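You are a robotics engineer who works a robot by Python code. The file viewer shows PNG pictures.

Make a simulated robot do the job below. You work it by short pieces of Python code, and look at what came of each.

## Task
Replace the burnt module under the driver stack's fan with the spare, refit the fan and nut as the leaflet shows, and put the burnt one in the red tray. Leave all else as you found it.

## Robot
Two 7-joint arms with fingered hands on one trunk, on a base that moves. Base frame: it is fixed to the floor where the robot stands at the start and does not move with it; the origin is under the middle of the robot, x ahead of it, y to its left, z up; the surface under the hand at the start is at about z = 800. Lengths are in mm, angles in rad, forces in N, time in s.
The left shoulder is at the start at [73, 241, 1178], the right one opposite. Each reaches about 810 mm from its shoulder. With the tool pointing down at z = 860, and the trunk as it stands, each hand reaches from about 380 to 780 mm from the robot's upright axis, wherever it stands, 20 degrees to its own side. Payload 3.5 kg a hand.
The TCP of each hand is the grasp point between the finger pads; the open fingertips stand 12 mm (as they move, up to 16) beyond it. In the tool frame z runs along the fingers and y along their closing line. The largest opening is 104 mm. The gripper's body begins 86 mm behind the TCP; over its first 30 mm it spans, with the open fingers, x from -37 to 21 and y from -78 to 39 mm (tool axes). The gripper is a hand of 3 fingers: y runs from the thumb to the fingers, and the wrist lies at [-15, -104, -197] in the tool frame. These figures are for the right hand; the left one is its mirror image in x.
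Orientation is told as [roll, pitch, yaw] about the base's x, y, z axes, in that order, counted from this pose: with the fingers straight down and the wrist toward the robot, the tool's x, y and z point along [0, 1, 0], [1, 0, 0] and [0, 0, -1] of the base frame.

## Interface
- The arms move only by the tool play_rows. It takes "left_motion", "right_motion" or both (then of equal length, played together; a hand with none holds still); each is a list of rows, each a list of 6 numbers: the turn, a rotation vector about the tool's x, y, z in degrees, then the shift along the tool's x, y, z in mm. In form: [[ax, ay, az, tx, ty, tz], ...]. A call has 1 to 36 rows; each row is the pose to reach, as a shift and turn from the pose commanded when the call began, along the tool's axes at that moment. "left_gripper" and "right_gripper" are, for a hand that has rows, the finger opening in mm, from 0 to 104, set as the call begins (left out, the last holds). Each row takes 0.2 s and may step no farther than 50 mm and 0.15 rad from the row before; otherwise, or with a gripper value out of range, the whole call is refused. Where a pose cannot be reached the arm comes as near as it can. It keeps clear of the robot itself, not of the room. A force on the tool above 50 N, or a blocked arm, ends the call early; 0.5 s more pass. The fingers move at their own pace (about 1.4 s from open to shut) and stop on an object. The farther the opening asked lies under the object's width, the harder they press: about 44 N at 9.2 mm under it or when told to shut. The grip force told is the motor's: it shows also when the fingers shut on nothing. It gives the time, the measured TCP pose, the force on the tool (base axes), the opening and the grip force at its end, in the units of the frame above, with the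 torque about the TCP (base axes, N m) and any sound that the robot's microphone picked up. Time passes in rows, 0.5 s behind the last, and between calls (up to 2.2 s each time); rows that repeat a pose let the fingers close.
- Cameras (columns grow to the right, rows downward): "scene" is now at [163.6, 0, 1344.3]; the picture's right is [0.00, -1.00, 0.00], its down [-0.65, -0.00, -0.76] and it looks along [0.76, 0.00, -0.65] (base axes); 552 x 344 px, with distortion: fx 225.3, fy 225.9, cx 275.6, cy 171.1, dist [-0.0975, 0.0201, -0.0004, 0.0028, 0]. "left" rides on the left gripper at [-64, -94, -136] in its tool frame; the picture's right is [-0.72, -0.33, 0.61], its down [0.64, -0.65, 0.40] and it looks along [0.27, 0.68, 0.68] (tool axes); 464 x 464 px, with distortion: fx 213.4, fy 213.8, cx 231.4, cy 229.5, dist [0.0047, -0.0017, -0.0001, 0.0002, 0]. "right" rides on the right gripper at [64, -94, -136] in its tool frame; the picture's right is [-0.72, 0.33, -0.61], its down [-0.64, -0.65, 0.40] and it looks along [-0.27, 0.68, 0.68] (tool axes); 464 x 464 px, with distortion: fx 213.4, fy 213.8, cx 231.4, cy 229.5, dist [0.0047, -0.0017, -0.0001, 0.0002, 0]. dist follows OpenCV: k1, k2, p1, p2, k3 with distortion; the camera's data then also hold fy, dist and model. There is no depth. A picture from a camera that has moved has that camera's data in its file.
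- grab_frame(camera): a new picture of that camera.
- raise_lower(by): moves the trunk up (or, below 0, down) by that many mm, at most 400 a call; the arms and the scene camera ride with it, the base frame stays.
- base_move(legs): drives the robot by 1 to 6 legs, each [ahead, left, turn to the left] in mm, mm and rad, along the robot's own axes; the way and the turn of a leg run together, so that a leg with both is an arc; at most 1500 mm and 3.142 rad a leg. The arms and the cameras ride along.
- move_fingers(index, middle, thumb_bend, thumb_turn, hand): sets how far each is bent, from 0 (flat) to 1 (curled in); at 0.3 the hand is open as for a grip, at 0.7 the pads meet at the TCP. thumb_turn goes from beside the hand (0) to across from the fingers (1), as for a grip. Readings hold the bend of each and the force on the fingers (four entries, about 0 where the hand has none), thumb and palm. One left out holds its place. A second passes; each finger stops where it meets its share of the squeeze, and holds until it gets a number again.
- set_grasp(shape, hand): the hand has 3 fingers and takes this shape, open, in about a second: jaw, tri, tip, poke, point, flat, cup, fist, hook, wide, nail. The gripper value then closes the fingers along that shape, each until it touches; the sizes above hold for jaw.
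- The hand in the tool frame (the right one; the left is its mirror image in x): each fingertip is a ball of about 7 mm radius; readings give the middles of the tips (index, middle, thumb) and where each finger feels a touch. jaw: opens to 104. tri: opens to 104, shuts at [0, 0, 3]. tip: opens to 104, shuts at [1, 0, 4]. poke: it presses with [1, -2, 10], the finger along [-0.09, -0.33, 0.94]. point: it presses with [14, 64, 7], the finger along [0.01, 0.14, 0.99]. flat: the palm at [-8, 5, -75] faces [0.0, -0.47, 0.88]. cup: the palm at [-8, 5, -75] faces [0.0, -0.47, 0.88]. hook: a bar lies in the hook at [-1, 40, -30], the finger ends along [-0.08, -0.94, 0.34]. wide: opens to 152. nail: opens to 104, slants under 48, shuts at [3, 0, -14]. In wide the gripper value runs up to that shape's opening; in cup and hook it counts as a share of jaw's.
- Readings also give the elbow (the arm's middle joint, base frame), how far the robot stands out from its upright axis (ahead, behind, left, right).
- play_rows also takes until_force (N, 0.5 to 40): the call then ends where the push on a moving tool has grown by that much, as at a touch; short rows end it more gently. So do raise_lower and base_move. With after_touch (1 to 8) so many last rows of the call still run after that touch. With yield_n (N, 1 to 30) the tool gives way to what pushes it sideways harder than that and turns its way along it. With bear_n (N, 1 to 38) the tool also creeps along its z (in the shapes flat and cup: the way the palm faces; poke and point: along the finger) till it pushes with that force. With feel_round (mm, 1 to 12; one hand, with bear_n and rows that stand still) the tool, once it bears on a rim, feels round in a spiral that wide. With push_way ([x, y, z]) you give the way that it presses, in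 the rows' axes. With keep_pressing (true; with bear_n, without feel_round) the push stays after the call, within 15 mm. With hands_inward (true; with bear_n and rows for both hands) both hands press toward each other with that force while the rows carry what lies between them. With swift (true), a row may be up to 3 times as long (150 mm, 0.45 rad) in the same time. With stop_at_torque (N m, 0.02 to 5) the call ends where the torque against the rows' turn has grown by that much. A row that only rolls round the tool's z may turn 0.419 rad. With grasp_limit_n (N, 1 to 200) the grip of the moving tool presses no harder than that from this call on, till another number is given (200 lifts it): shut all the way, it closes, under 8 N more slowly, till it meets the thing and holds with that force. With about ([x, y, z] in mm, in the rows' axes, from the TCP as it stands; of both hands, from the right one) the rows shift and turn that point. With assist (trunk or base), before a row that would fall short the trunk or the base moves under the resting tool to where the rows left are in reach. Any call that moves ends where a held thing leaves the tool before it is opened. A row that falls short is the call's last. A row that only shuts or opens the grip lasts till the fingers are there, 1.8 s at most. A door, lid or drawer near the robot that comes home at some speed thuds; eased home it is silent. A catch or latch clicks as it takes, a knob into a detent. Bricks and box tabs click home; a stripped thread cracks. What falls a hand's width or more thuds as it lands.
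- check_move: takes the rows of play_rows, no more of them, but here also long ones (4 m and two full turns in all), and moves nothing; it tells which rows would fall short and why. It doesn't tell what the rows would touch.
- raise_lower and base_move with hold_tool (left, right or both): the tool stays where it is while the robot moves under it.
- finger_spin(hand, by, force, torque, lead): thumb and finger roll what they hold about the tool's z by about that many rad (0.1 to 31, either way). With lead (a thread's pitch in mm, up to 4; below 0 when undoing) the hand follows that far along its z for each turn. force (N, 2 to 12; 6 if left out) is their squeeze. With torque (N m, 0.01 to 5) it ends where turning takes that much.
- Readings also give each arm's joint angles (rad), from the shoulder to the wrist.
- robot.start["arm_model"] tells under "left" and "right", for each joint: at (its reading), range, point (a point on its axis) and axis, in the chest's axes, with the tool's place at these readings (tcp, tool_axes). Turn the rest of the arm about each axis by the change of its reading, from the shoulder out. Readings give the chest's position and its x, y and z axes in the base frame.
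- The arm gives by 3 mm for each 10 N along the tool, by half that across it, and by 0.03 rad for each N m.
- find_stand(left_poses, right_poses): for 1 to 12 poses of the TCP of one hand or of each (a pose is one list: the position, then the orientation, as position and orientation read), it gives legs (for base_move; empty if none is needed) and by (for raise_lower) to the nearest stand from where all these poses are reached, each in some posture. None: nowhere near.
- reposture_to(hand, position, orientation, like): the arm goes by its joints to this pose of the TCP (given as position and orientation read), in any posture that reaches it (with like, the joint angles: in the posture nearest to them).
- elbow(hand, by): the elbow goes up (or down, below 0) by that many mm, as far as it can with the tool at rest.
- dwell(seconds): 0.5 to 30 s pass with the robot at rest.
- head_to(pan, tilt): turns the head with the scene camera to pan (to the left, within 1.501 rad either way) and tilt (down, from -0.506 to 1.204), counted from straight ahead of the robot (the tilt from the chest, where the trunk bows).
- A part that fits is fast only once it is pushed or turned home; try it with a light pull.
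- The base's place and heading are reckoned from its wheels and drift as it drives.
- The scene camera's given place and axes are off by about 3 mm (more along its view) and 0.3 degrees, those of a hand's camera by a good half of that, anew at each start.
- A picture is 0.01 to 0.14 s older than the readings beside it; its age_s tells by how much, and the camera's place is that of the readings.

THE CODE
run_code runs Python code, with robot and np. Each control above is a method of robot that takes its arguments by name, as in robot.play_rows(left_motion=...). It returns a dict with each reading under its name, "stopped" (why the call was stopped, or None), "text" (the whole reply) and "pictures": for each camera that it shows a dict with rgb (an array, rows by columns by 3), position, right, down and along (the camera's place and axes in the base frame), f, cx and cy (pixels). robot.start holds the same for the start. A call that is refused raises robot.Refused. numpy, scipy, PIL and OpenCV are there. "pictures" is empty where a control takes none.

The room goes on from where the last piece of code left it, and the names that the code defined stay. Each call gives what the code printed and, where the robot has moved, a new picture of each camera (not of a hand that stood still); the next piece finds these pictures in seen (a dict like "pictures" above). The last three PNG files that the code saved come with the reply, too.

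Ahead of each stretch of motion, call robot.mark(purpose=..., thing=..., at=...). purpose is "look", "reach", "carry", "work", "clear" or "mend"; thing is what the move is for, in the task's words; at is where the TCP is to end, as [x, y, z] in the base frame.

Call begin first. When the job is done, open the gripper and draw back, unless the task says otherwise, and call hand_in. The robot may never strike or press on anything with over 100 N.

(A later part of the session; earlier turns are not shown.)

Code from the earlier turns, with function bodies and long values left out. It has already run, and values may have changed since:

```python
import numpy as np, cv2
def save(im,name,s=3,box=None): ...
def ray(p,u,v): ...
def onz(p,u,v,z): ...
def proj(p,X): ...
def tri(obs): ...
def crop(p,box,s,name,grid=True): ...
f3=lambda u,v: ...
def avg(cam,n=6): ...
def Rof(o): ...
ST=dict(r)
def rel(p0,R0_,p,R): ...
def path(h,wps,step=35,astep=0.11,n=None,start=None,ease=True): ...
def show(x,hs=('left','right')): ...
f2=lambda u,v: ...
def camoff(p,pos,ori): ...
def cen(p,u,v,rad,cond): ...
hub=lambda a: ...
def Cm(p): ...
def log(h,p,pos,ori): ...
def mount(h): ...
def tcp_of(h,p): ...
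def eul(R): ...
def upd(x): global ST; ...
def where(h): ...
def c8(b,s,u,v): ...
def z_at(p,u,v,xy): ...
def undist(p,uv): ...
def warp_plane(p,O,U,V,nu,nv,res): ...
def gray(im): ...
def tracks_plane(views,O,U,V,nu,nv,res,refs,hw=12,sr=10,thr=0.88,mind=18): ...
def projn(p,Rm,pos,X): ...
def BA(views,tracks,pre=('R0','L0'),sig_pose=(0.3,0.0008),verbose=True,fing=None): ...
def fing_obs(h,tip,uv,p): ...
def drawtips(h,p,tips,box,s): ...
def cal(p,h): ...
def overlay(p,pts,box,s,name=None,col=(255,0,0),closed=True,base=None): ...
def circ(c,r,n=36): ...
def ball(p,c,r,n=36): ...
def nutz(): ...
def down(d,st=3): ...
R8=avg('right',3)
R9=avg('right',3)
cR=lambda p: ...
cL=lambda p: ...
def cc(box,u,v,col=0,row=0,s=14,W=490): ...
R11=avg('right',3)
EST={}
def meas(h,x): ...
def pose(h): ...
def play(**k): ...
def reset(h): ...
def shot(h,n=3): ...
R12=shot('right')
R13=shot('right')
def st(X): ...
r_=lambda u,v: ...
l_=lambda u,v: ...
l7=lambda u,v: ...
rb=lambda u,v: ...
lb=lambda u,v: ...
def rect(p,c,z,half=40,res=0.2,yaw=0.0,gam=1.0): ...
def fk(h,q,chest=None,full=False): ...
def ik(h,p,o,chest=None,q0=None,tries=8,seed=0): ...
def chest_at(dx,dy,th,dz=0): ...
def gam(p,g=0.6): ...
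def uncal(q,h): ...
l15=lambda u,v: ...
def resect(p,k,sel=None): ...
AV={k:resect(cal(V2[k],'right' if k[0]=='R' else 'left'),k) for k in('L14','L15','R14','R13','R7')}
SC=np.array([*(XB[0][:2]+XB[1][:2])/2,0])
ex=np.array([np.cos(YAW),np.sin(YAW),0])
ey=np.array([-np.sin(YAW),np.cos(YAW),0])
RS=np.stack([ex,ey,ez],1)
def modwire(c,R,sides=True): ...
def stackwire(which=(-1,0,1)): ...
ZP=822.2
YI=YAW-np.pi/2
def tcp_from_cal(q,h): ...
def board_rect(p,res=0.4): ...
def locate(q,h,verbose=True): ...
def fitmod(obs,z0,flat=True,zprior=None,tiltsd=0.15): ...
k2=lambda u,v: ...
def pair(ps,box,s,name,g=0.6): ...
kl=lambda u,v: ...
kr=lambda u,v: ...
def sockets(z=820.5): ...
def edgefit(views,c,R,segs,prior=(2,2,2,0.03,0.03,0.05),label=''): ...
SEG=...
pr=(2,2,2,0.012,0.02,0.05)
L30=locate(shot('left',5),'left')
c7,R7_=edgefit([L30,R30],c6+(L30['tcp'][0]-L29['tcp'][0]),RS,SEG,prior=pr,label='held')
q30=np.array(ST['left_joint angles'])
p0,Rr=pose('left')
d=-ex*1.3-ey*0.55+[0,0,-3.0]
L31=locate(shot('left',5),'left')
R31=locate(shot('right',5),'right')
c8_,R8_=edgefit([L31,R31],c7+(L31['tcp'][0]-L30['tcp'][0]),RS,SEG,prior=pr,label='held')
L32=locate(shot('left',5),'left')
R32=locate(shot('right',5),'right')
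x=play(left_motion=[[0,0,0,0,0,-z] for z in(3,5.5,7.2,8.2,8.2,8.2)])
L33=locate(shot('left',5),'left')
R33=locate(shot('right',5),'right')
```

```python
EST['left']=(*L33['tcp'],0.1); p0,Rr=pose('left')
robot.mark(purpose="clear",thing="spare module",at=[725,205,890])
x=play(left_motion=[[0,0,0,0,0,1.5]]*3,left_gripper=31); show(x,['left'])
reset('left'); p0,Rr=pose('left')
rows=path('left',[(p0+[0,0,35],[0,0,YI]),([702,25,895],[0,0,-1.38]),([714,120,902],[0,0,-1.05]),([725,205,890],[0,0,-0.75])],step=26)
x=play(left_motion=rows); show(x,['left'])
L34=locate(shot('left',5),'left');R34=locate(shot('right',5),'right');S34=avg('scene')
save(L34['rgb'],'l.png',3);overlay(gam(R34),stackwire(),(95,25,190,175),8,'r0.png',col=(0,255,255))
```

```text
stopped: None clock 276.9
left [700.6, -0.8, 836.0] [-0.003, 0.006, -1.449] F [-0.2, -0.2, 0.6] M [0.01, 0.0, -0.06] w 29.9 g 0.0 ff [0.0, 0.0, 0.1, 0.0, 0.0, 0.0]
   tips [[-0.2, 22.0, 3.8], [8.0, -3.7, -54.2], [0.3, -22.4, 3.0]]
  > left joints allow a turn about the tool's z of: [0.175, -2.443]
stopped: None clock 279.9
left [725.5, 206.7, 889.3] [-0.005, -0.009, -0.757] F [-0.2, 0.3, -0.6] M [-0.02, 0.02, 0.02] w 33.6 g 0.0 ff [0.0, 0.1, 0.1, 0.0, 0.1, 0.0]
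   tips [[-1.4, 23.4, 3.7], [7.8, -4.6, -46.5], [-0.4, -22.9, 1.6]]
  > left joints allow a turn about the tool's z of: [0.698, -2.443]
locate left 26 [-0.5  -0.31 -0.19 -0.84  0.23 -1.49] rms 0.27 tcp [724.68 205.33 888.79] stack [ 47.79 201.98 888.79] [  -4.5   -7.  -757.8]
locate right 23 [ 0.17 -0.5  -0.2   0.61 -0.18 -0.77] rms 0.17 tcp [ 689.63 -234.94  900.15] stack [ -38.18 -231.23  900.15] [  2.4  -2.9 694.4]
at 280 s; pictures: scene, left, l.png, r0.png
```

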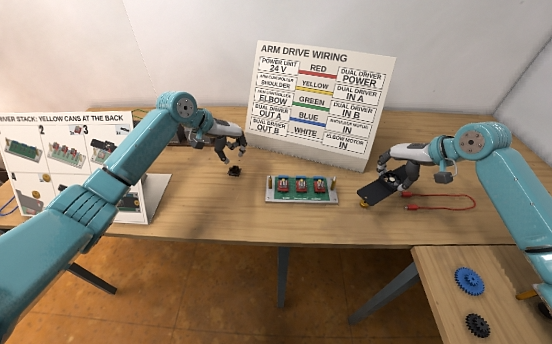

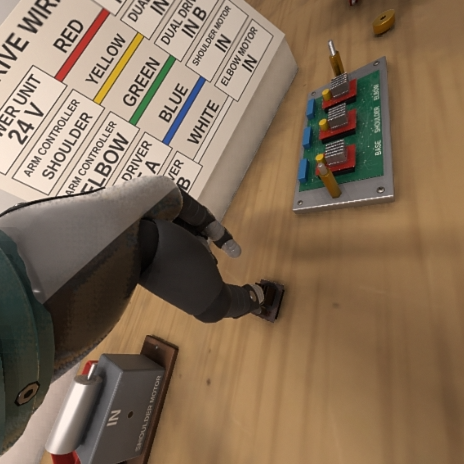

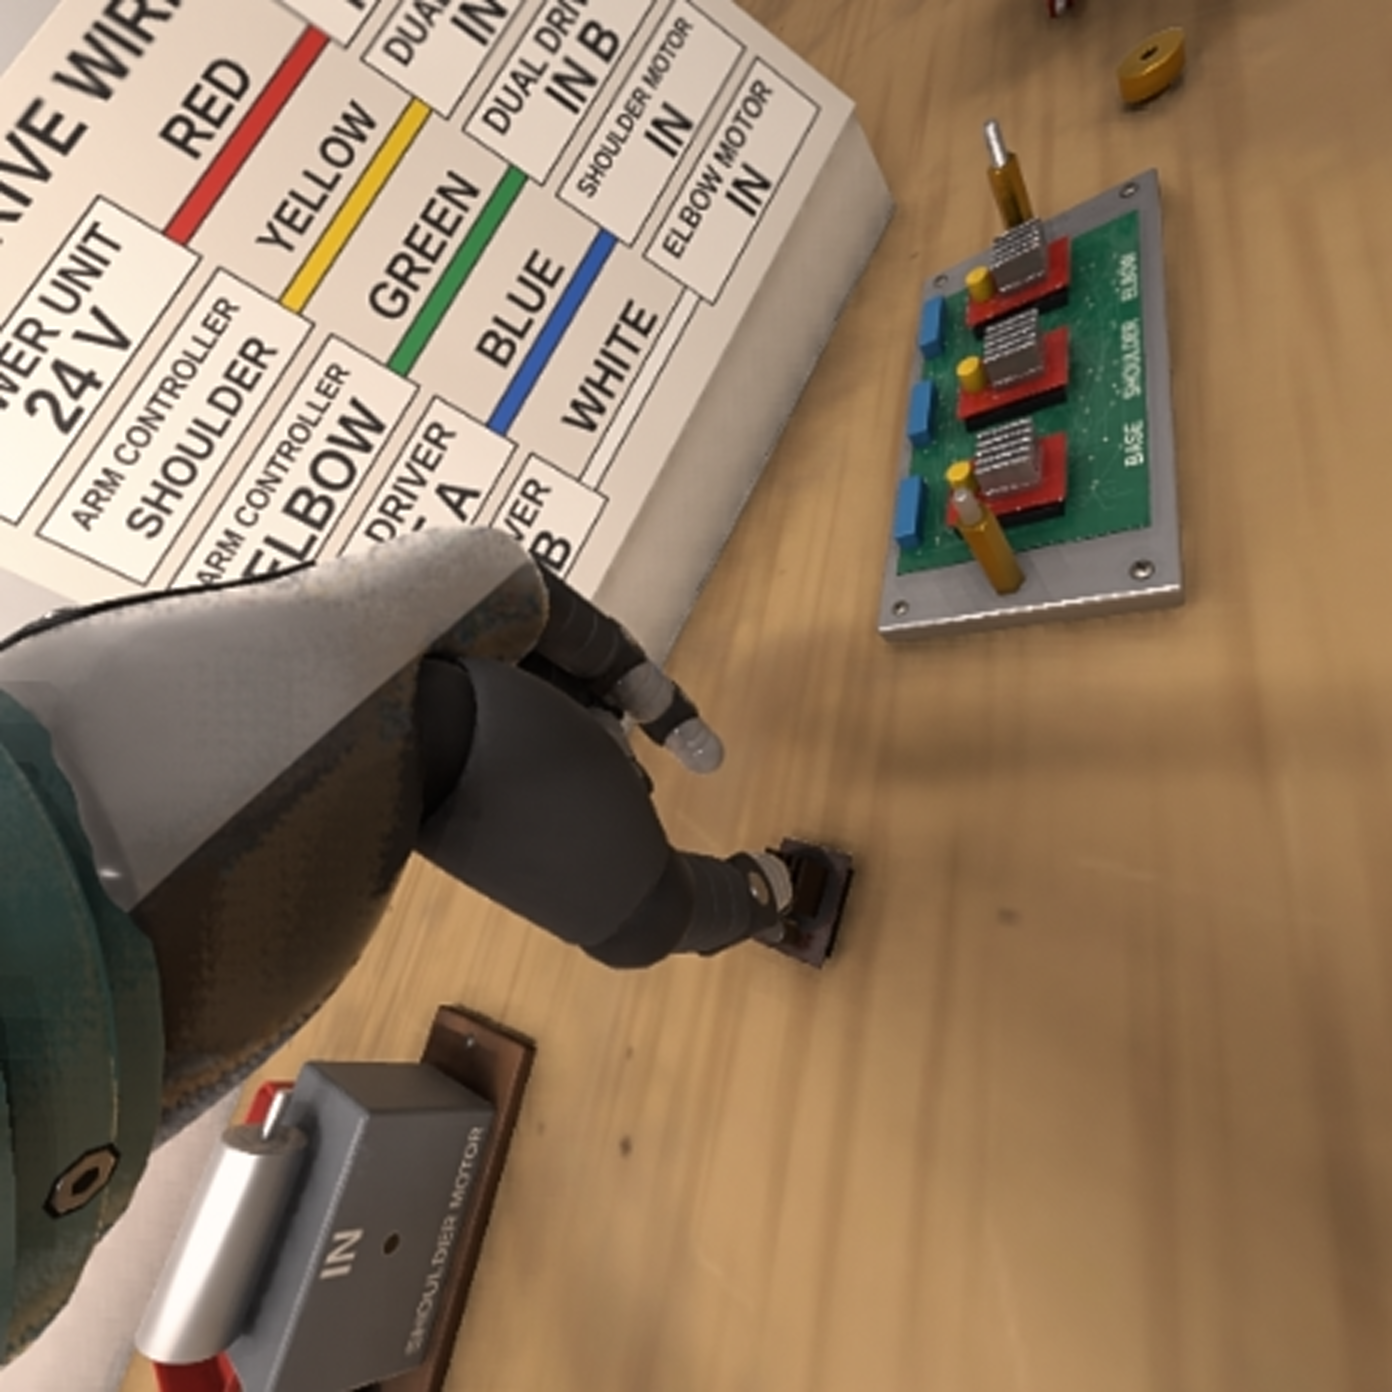

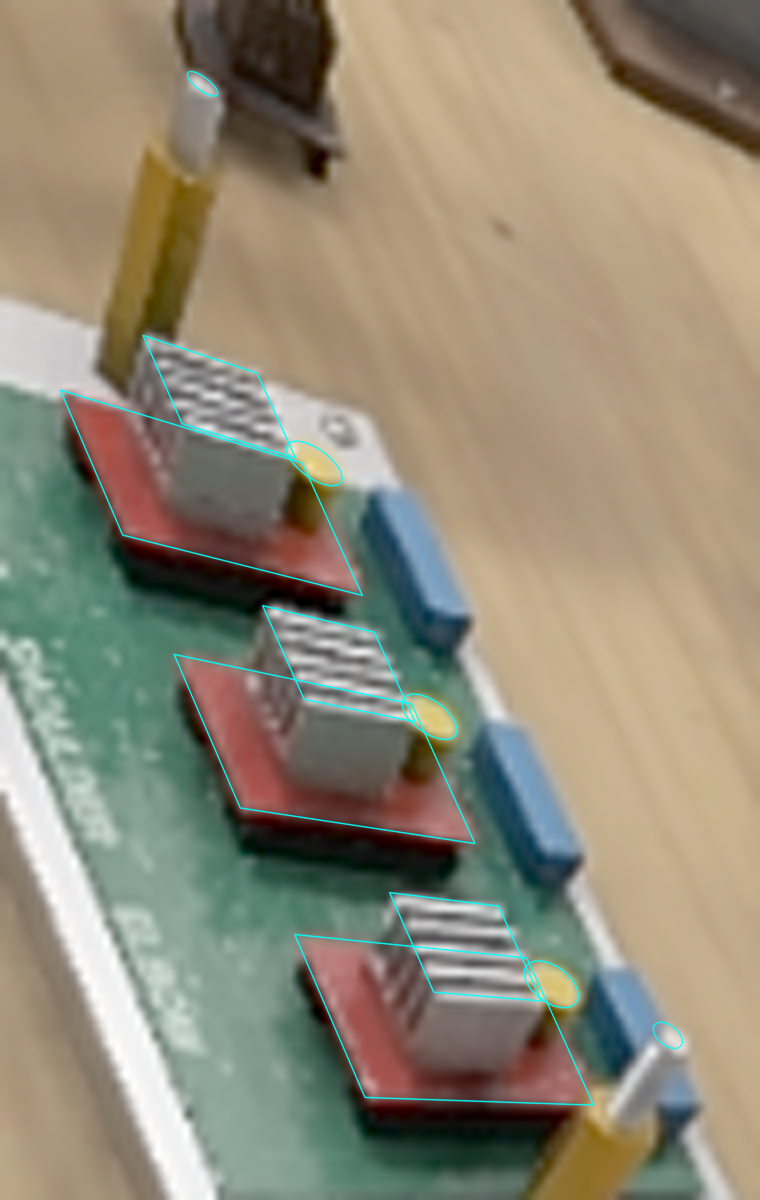

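```python
R12c=locate(cal(R12['raw'],'right'),'right');R13c=locate(cal(R13['raw'],'right'),'right');R11c=locate(cal(R11,'right'),'right')
EST['right']=(*R34['tcp'],0.1)
pS,RSeat=R12c['tcp']; oS=eul(RSeat)
robot.mark(purpose="carry",thing="fan",at=pS.tolist())
rows=path('right',[([691,-150,906],[0,0,0.4]),([698,-25,905],[0,0,0.14]),(pS+[0,0,32],oS),(pS+[0,0,21],oS)],step=24)
x=play(right_motion=rows); show(x,['right'])
R35=locate(shot('right',5),'right');L35=locate(shot('left',5),'left')
pair([R13,R35],(95,175,150,230),10,'t.png',0.7);pair([R13,R35],(255,305,305,370),10,'t2.png',0.7)
crop(gam(L35,0.7),(285,10,375,200),7,'l.png')
```

```text
locate right 28 [ 0.9   0.2   0.4   0.12 -0.28  0.25] rms 0.13 tcp [699.4   -1.33 866.93] stack [ -1.33  -0.34 866.93] [ -4.9  -2.1 120. ]
locate right 29 [-0.    0.19  0.78  0.06 -0.03  0.  ] rms 0.1 tcp [699.43  -1.52 892.38] stack [ -1.32  -0.53 892.38] [ -3.3  -1.8 120. ]
locate right 28 [ 0.84  0.19  0.49  0.36 -0.29  0.49] rms 0.58 tcp [698.86  -1.29 867.31] stack [ -1.86  -0.24 867.31] [ -4.6  -2.3 120. ]
stopped: None clock 282.9
right [698.8, 1.3, 888.1] [-0.001, 0.002, 0.12] F [0.2, 0.2, -0.7] M [0.04, -0.01, -0.01] w 44.4 g 15.1 ff [9.1, 5.7, 0.0, 0.0, 14.7, 0.0]
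   tips [[6.0, 30.2, 2.7], [-12.1, 30.7, 3.8], [0.0, -29.0, 2.6]]
  > right joints allow a turn about the tool's z of: [1.047, -1.571]
locate right 28 [ 0.35  0.18 -0.39  0.27 -0.09  0.83] rms 0.12 tcp [699.06   0.72 887.55] stack [ -1.43   1.74 887.55] [ -2.3   0.3 121.1]
locate left 25 [-0.44 -1.42 -0.5  -0.45  0.27  5.51] rms 0.29 tcp [724.88 205.06 888.47] stack [ 47.95 201.69 888.47] [  -4.3   -6.7 -750.9]
at 283 s; pictures: scene, right, t.png, t2.png, l.png
```

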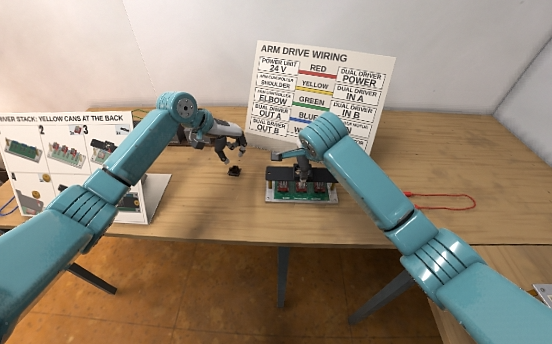

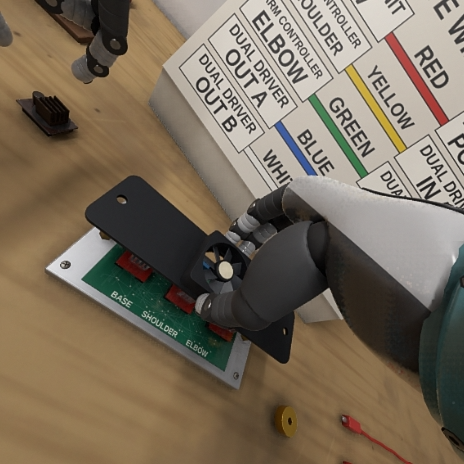

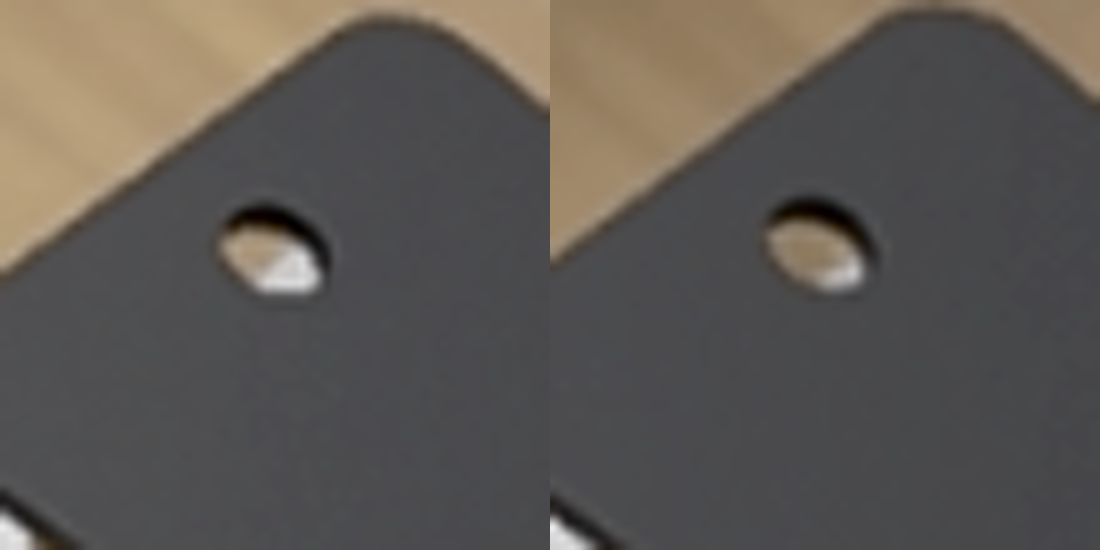

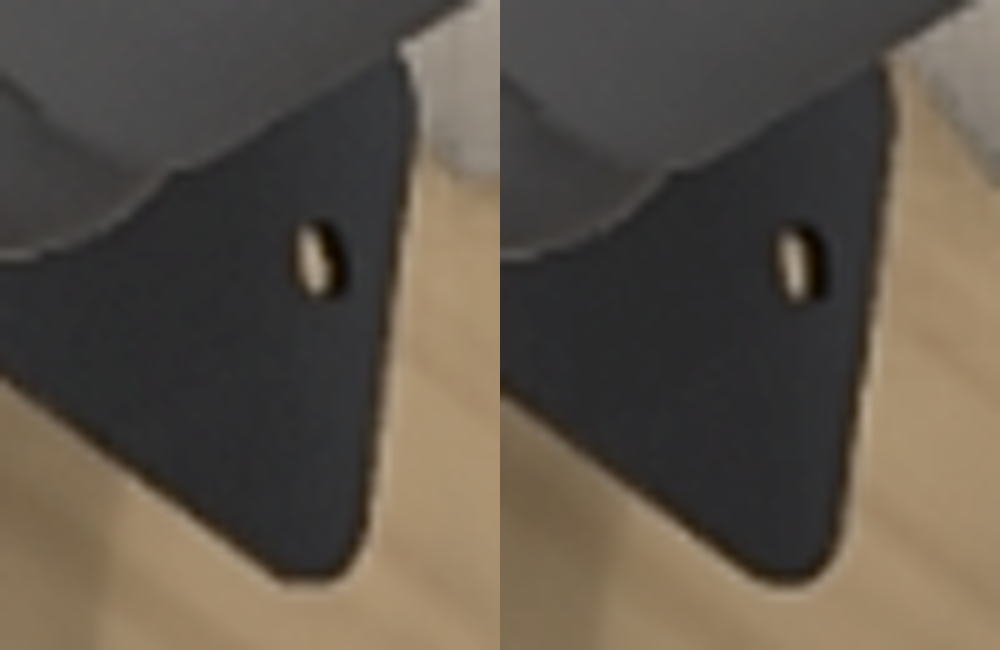

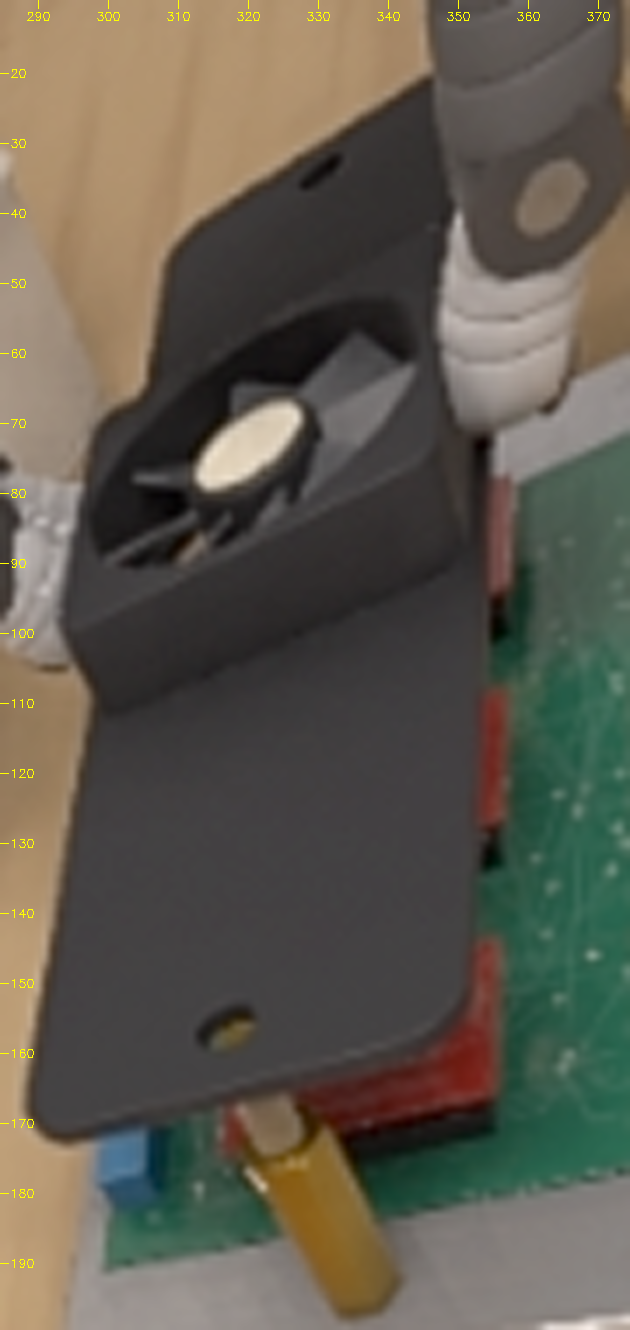

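```python
L35b=dict(L34); L35b['rgb']=L35['rgb']
print('bg shift',cv2.phaseCorrelate(gray(L34['rgb'])[150:230,355:410],gray(L35['rgb'])[150:230,355:410]),cv2.phaseCorrelate(gray(L34['rgb'])[20:160,60:220],gray(L35['rgb'])[20:160,60:220]))
for Lq in(L35,L35b):
    hl=tri([(R35,121.8,199.2),(Lq,317.0,156.4)]);hr=tri([(R35,284.75,331.05),(Lq,330.4,34.1)]);hb=tri([(R35,*cen(R35,226,269,12,hub)[:2]),(Lq,*cen(Lq,320,73,10,hub)[:2])])
    print(st(hl[0]),hl[1],st(hr[0]),hr[1],st(hb[0]),hb[1],np.linalg.norm(hl[0]-hr[0]))
L13c=dict(AV['L14'])
hl0=tri([(R13c,121.9,199.9),(L13c,*c8((300,0),5,100,807))]);hr0=tri([(R13c,286.6,330.6),(L13c,*c8((300,0),5,766,119))]);print('at lift',st(hl0[0]),hl0[1],st(hr0[0]),hr0[1])
print('posts',st(tri([(L34,*f3(961,496)),(R34,*c8((95,25),8,203,88))])[0]),st(tri([(L34,*f3(992,126)),(R34,*c8((95,25),8,670,1043))])[0]))
overlay(gam(L34),stackwire(),(295,30,400,215),7,'l.png',col=(0,255,255))
```

```text
bg shift ((0.7368903630962045, 0.5060038196714629), 0.8752582844098409) ((0.6571804652216429, -1.3670540413869503), 0.8683930938442548)
[ -0.93  93.86 876.34] [0.1, 0.1] [ -0.87 -90.65 874.45] [0.0, 0.0] [ -0.73   1.15 889.84] [0.1, 0.1] 184.52125785271556
[ -1.3   93.89 876.3 ] [0.4, 0.4] [ -2.86 -88.16 876.23] [0.7, 0.7] [ -1.89   1.74 890.58] [0.7, 0.7] 182.0588935250412
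at lift [  0.23  91.54 879.31] [0.0, 0.0] [  0.09 -94.16 880.5 ] [0.1, 0.1]
posts [  0.4   92.33 862.63] [  0.25 -92.38 866.83]
at 283 s; pictures: l.png
```

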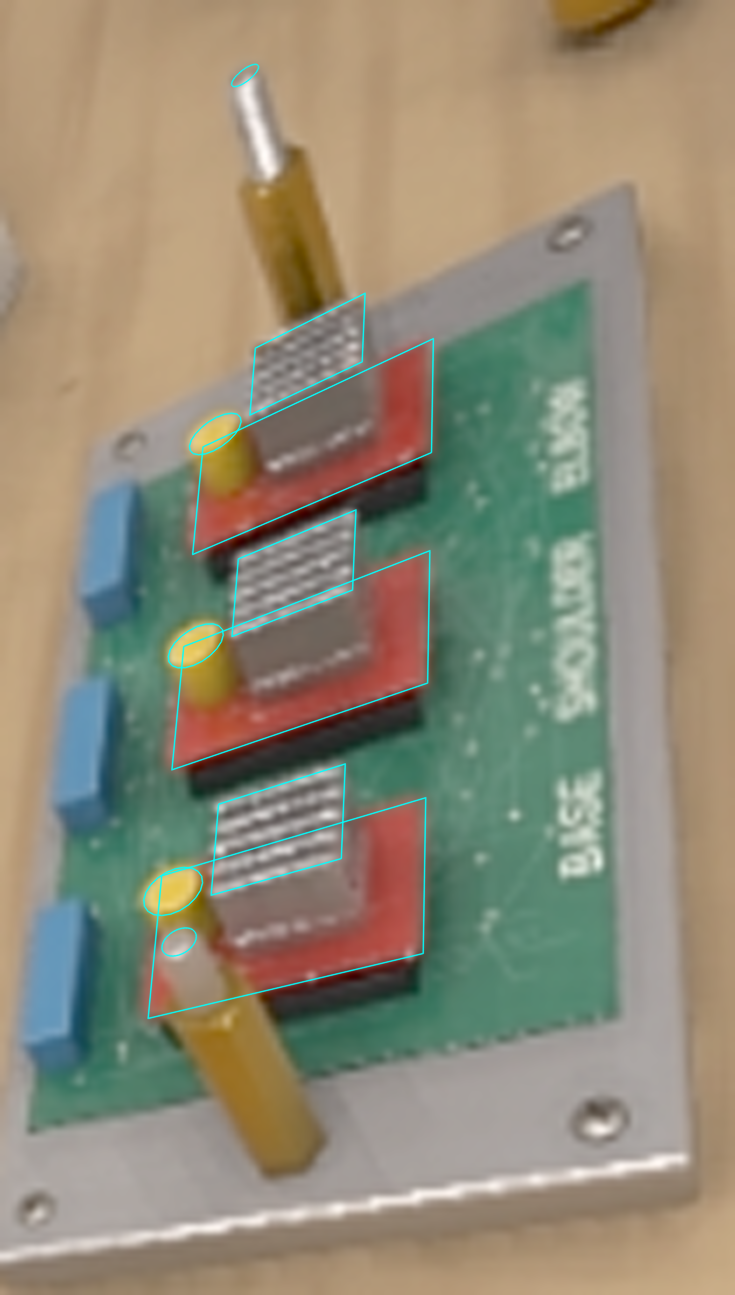

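```python
def inhand(q,X): p,R=q['tcp']; return R.T@(X-p)
hl=tri([(R35,121.8,199.2),(L35,317.0,156.4)])[0];hr=tri([(R35,284.75,331.05),(L35,330.4,34.1)])[0]
HL,HR=inhand(R35,hl),inhand(R35,hr)
def holes():
    q=locate(shot('right',5),'right'); p,R=q['tcp']; print('holes',st(p+R@HL),st(p+R@HR)); EST['right']=(p,R,0.05); return q
EST['right']=(*R35['tcp'],0.05); p0,Rr=pose('right'); o=eul(Rr)
tg=p0+ex*0.8-ey*1.2+[0,0,-3]
x=play(right_motion=path('right',[(tg,o+[-0.005,0,0])],n=3),until_force=3); show(x,['right'])
R36=holes();L36=locate(shot('left',5),'left')
pair([R35,R36],(255,305,305,370),10,'t2.png',0.7);crop(gam(L36,0.7),(285,10,375,200),6,'l.png')
```

```text
stopped: None clock 284.0
right [699.6, -0.9, 885.2] [-0.01, 0.0, 0.113] F [-0.5, 0.0, 0.1] M [-0.03, -0.01, 0.01] w 44.5 g 15.1 ff [9.0, 5.7, 0.1, 0.0, 14.7, 0.0]
   tips [[6.0, 30.2, 2.7], [-11.4, 29.5, 3.8], [0.7, -28.7, 2.8]]
  > right joints allow a turn about the tool's z of: [1.047, -1.571]
locate right 28 [ 0.76 -0.21 -0.19  0.83 -0.64 -5.12] rms 0.38 tcp [700.48  -0.98 884.42] stack [ -0.22  -0.12 884.42] [ -7.   -0.6 114.1]
holes [  0.94  91.95 872.78] [ -0.28 -92.56 871.76]
locate left 26 [-0.33 -1.   -0.45 -0.86  0.23  5.09] rms 0.31 tcp [724.98 205.38 888.54] stack [ 48.09 202.   888.54] [  -4.5   -7.  -751.3]
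at 284 s; pictures: scene, right, t2.png, l.png
```

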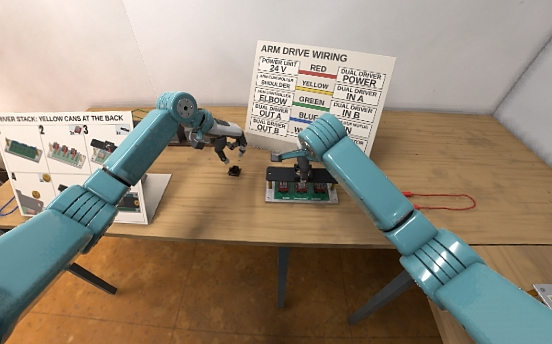

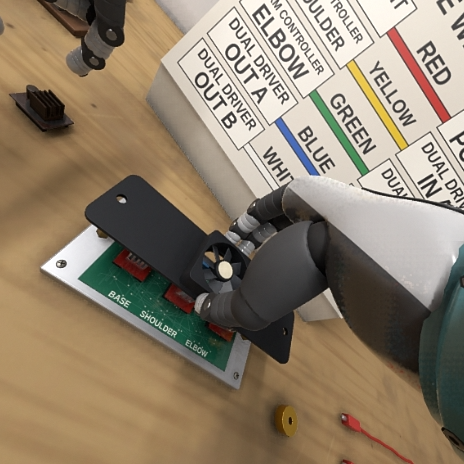

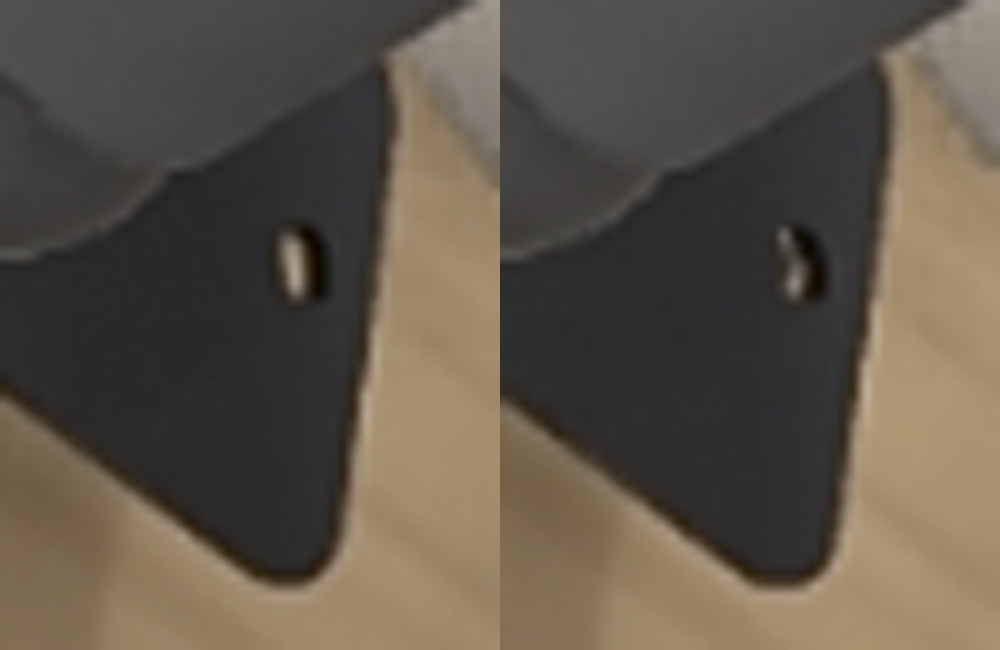

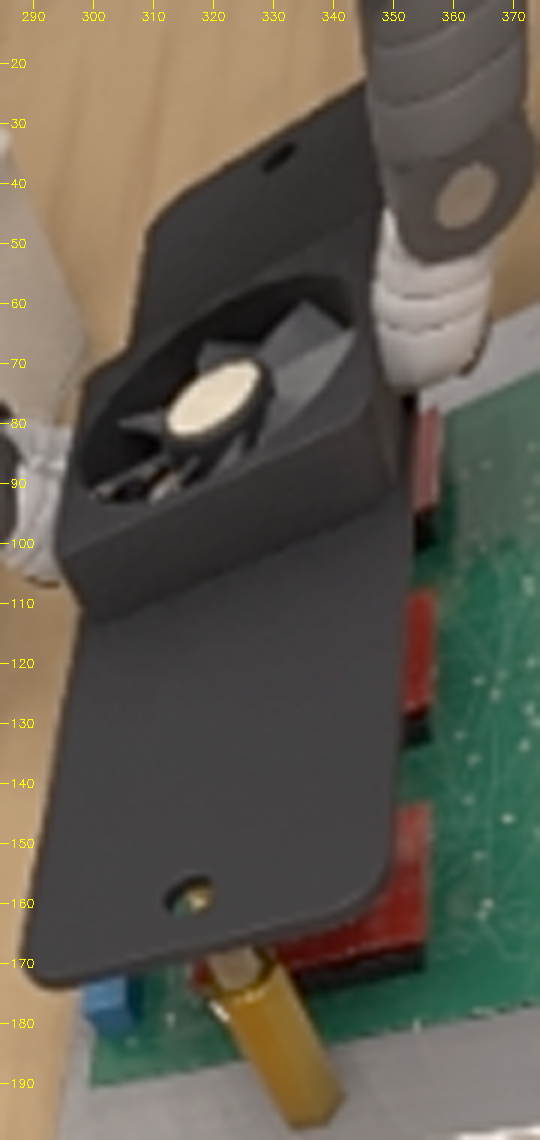

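```python
rows=[[0,0,-0.23*min(1,(i+1)/2),0.15*min(1,(i+1)/2),0,1.5*(i+1)] for i in range(15)]
x=play(right_motion=rows,until_force=5); show(x,['right'])
R37=holes();L37=locate(shot('left',5),'left')
pair([R12,R37],(95,175,150,230),10,'t.png',0.7);pair([R12,R37],(255,305,305,370),10,'t2.png',0.7);crop(gam(L37,0.7),(285,10,375,200),6,'l.png')
```

```text
stopped: stopped in row 15 (right hand): the force on the tool changed by as much as was asked; the commanded pose now lies on the row's line, as far along as the tool got clock 287.6
right [699.9, -0.7, 866.5] [-0.011, 0.0, 0.12] F [0.4, -0.1, 1.3] M [0.03, -0.01, 0.03] w 44.5 g 14.9 ff [8.9, 6.1, 0.1, 0.1, 15.0, 0.0]
   tips [[6.0, 30.2, 2.7], [-11.4, 29.5, 3.8], [0.7, -28.7, 2.8]]
  > right joints allow a turn about the tool's z of: [1.047, -1.396]
  > stopped in row 15 (right hand): the force on the tool changed by as much as was asked; the commanded pose now lies on the row's line, as far along as the tool got
locate right 28 [-0.39 -0.01 -0.55  0.23  0.26  0.72] rms 0.13 tcp [700.3   -0.88 866.78] stack [ -0.39   0.   866.78] [-10.4   0.4 121.9]
holes [  0.04  92.04 854.82] [  0.25 -92.48 854.42]
locate left 25 [-0.49 -1.23 -0.37 -0.39  0.3   5.27] rms 0.26 tcp [724.81 205.24 888.6 ] stack [ 47.91 201.88 888.6 ] [  -4.2   -6.7 -751.1]
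at 288 s; pictures: scene, right, t.png, t2.png, l.png
```

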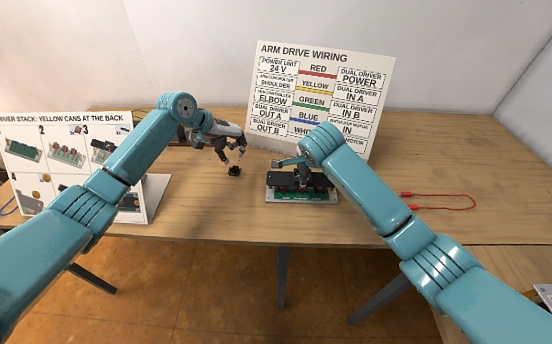

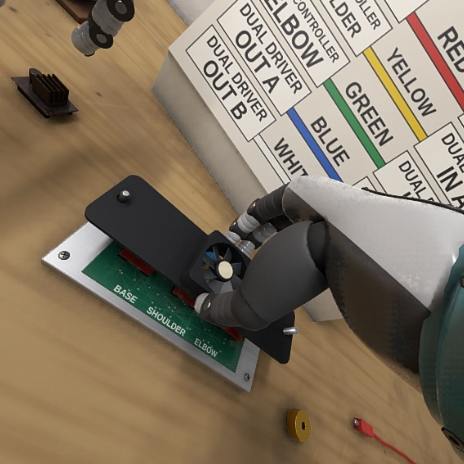

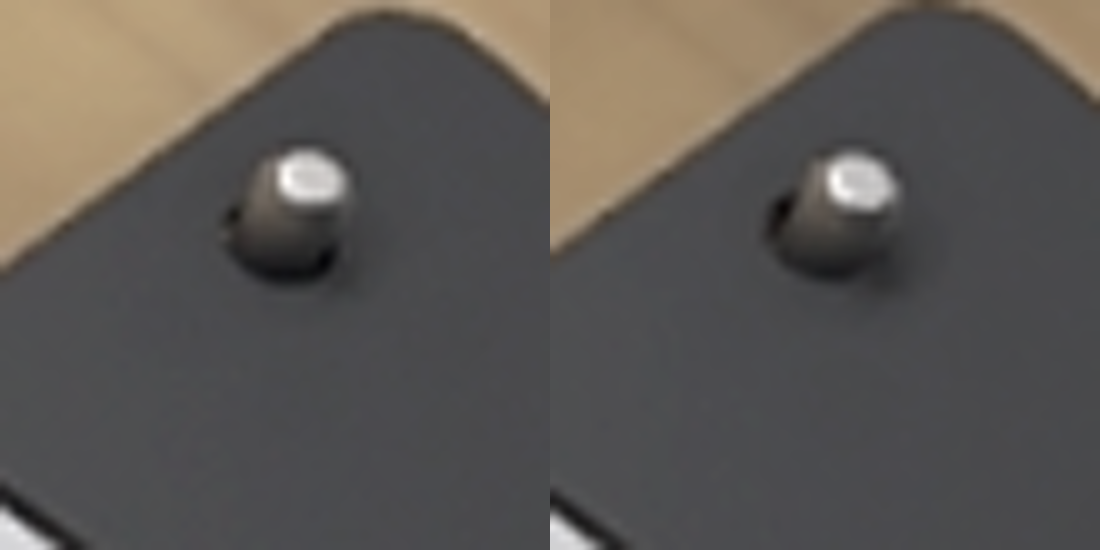

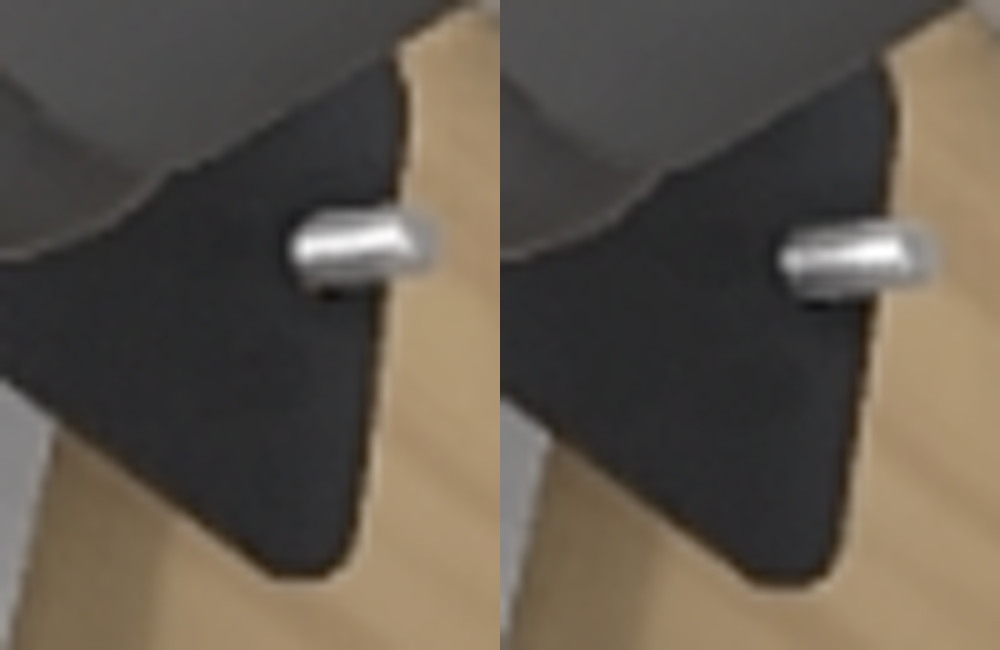

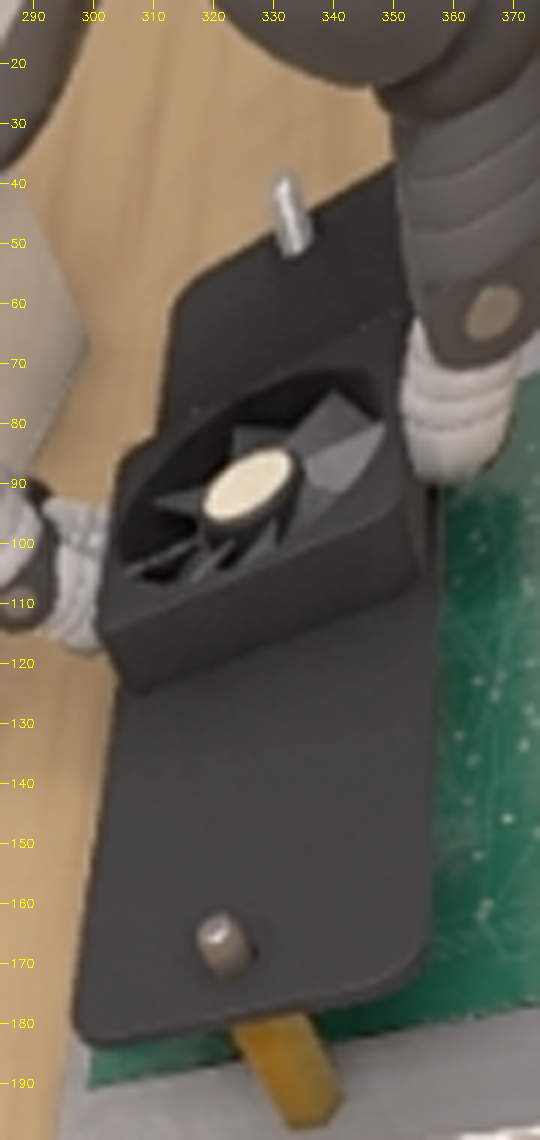

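```python
p0,Rr=pose('right'); o=eul(Rr)
robot.mark(purpose="clear",thing="fan",at=(p0+[0,0,35]).tolist())
x=play(right_motion=[[0]*6,[0]*6,[0,0,0,0,0,-2],[0,0,0,0,0,-14],[0,0,0,0,0,-32]],right_gripper=68); show(x,['right'])
R38=locate(shot('right',3),'right'); EST['right']=(*R38['tcp'],0.1)
robot.mark(purpose="reach",thing="nut",at=[672.5,-184.5,817])
rows=path('right',[([695,-45,910],[0,0,0.2]),([678,-160,895],[0,0,0.45]),([672.5,-184.5,868],[0,0,0.5]),([672.5,-184.5,847],[0,0,0.5])],step=26)
x=play(right_motion=rows)
x=upd(robot.set_grasp(shape='tip',hand='right')); show(x,['right']); where('right')
R39=locate(shot('right',5),'right');L39=locate(shot('left',5),'left')
pair([R9,R39],(170,250,230,310),11,'t.png',0.8); save(R38['rgb'],'r0.png',2)
```

```text
stopped: None clock 290.0
right [700.8, -1.4, 899.8] [-0.009, 0.0, 0.12] F [0.7, -0.2, 0.2] M [0.0, 0.0, 0.01] w 67.6 g 0.1 ff [0.0, 0.0, 0.0, 0.1, 0.0, 0.1]
   tips [[6.1, 41.4, 4.1], [-11.0, 41.3, 3.6], [0.1, -42.1, 2.8]]
  > right joints allow a turn about the tool's z of: [1.047, -1.571]
locate right 28 [ 0.25 -0.64  0.05 -0.03 -0.1  -0.1 ] rms 0.1 tcp [700.61  -1.41 899.04] stack [ -0.14  -0.56 899.04] [-10.1   0.  121.4]
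stopped: None clock 293.5
right [673.0, -182.5, 846.5] [-0.001, -0.001, 0.498] F [0.1, 0.5, 0.8] M [0.0, 0.0, 0.03] w 98.1 g 0.0 ff [0.0, 0.0, 0.0, 0.1, 0.0, 0.0]
   tips [[1.0, 58.0, 1.4], [-8.8, -4.1, -42.9], [0.1, -59.7, 1.8]]
right tcp~ [ 672.33 -183.66  846.11] [  0.2   0.4 498.7] mrad
locate right 25 [ 1.01 -0.01 -1.41 -0.27  0.09 -0.13] rms 0.34 tcp [ 673.33 -183.72  844.69] stack [ -48.42 -178.47  844.69] [  0.    0.6 498.5]
locate left 26 [-0.28 -1.03 -0.45 -0.62  0.22  4.97] rms 0.29 tcp [725.03 205.37 888.53] stack [ 48.14 201.98 888.53] [  -4.4   -6.9 -751.4]
at 294 s; pictures: scene, right, t.png, r0.png
```

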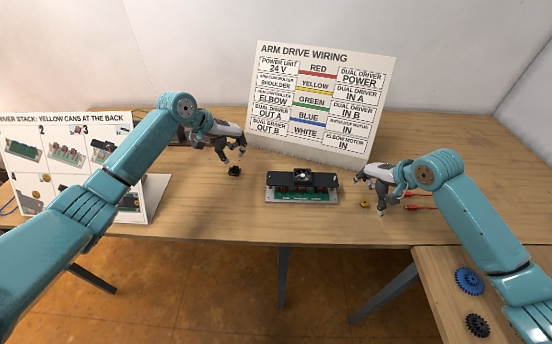

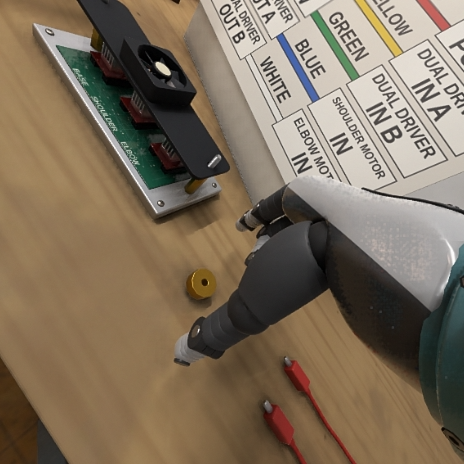

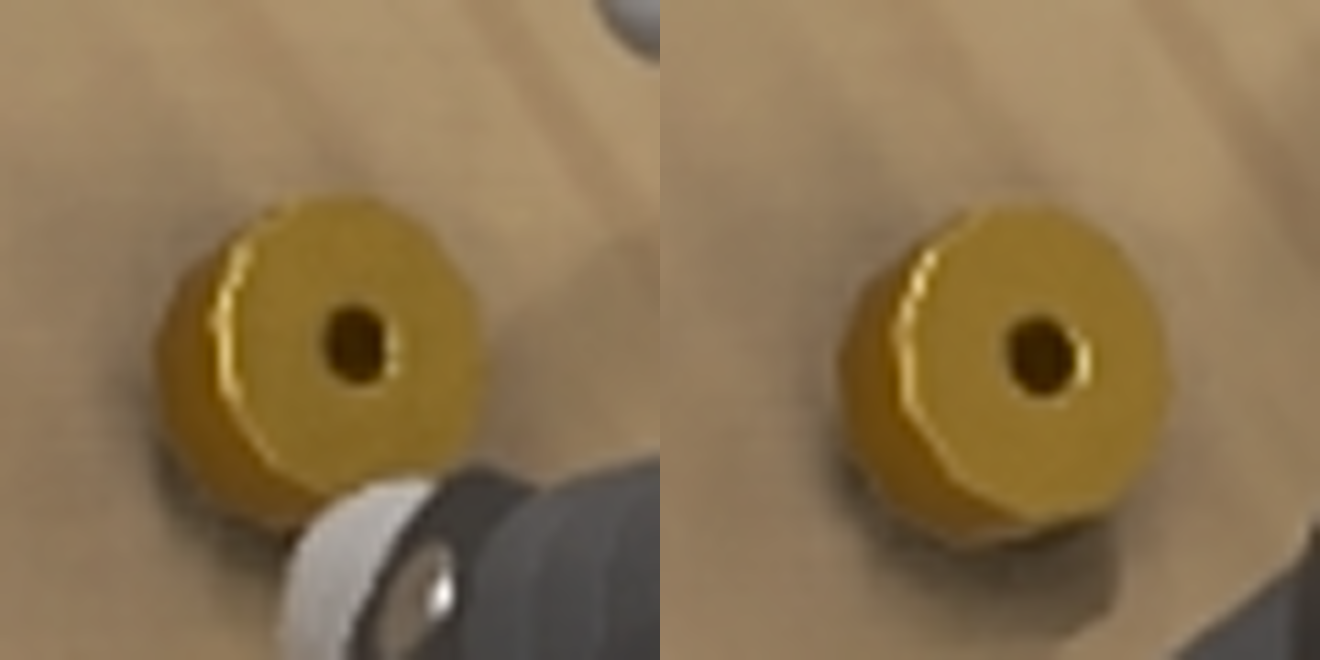

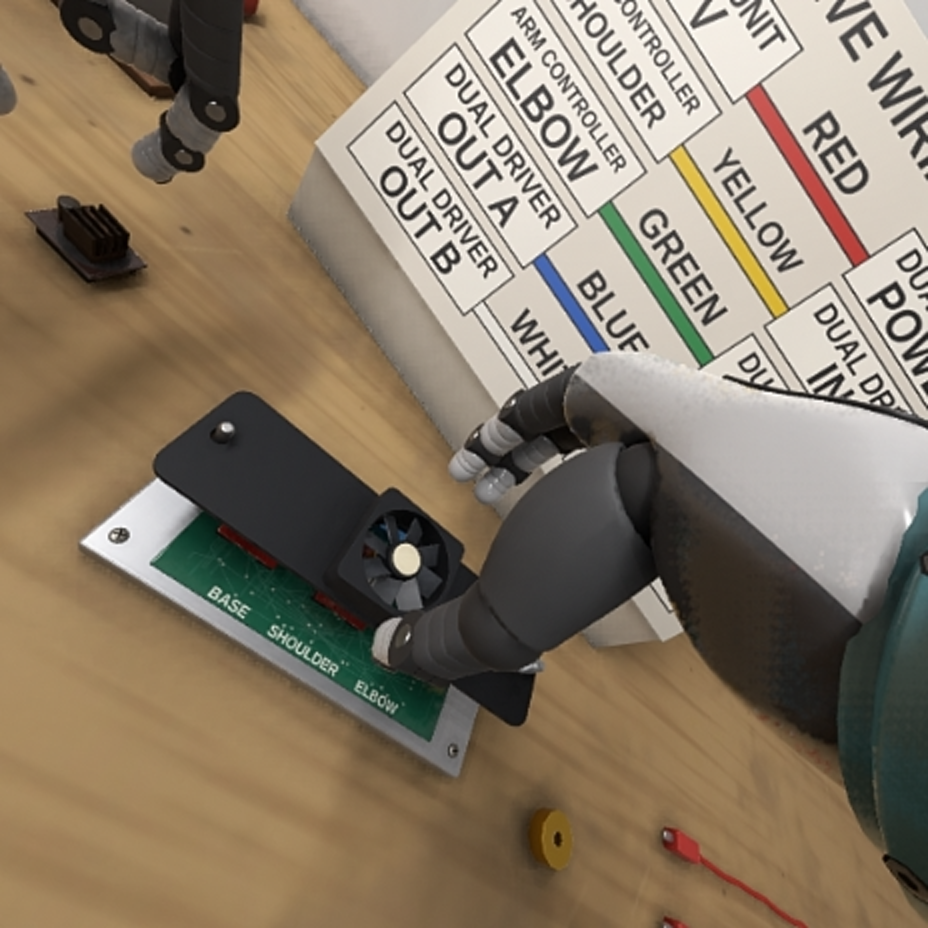

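```python
dk=lambda a:a[...,0]<60
hL=cen(L39,383.6,17.3,4.5,lambda a:a[...,0]<70);h38=cen(R38,278.4,419,4.5,dk);print(hL,h38)
NT=tri([(R39,204.6,282.0),(L39,*hL[:2]),(R38,*h38[:2])]);print(NT,onz(R39,204.6,282.0,817.3), tri([(R39,204.6,282.0),(R38,*h38[:2])]))
R8c=locate(cal(R8,'right'),'right'); print(onz(R8c,222.7,271.7,NT[0][2]))
```

```text
(np.float64(385.5), np.float64(15.75), np.int64(4)) (np.float64(278.26666666666665), np.float64(419.1333333333333), np.int64(15))
(array([ 672.16, -185.7 ,  816.11]), [0.4, 0.4, 0.1]) [ 671.76 -185.7   817.3 ] (array([ 672.36, -185.74,  816.15]), [0.2, 0.2])
locate right 23 [ 0.24 -1.36 -0.85 -0.63  0.19  0.53] rms 0.41 tcp [ 673.79 -184.76  815.78] stack [ -48.08 -179.55  815.78] [  2.1  -1.2 504.5]
[ 672.92 -185.28  816.11]
at 294 s; pictures: none, as the robot has not moved
```

```python
EST['right']=(*R39['tcp'],0.1)
NG=np.array([672.9,-185.3,815.7])
x=play(right_motion=path('right',[(NG+[0,0,14],[0,0,0.5]),(NG,[0,0,0.5])],n=7),right_gripper=38,grasp_limit_n=9); show(x,['right'])
R40=locate(shot('right',3),'right')
print(onz(R40,*cen(R40,223,271,6,dk)[:2],816.2))
crop(gam(R40,0.8),(185,235,255,310),10,'t.png')
```

```text
stopped: None clock 295.5
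right [670.9, -185.7, 818.8] [-0.001, -0.001, 0.498] F [-0.3, 0.8, 1.5] M [0.0, -0.03, -0.01] w 36.4 g 0.0 ff [0.0, 0.0, 0.0, 0.0, 0.0, 0.0]
   tips [[-0.2, 25.5, 4.2], [-8.7, -4.6, -47.0], [0.3, -25.6, 2.8]]
  > right joints allow a turn about the tool's z of: [2.443, -1.396]
locate right 23 [ 0.53 -0.71 -0.71 -0.74  0.09  0.52] rms 0.38 tcp [ 671.56 -186.64  817.52] stack [ -50.51 -181.16  817.52] [ -1.6  -0.2 498.5]
[ 672.04 -185.59  816.2 ]
at 296 s; pictures: scene, right, t.png
```

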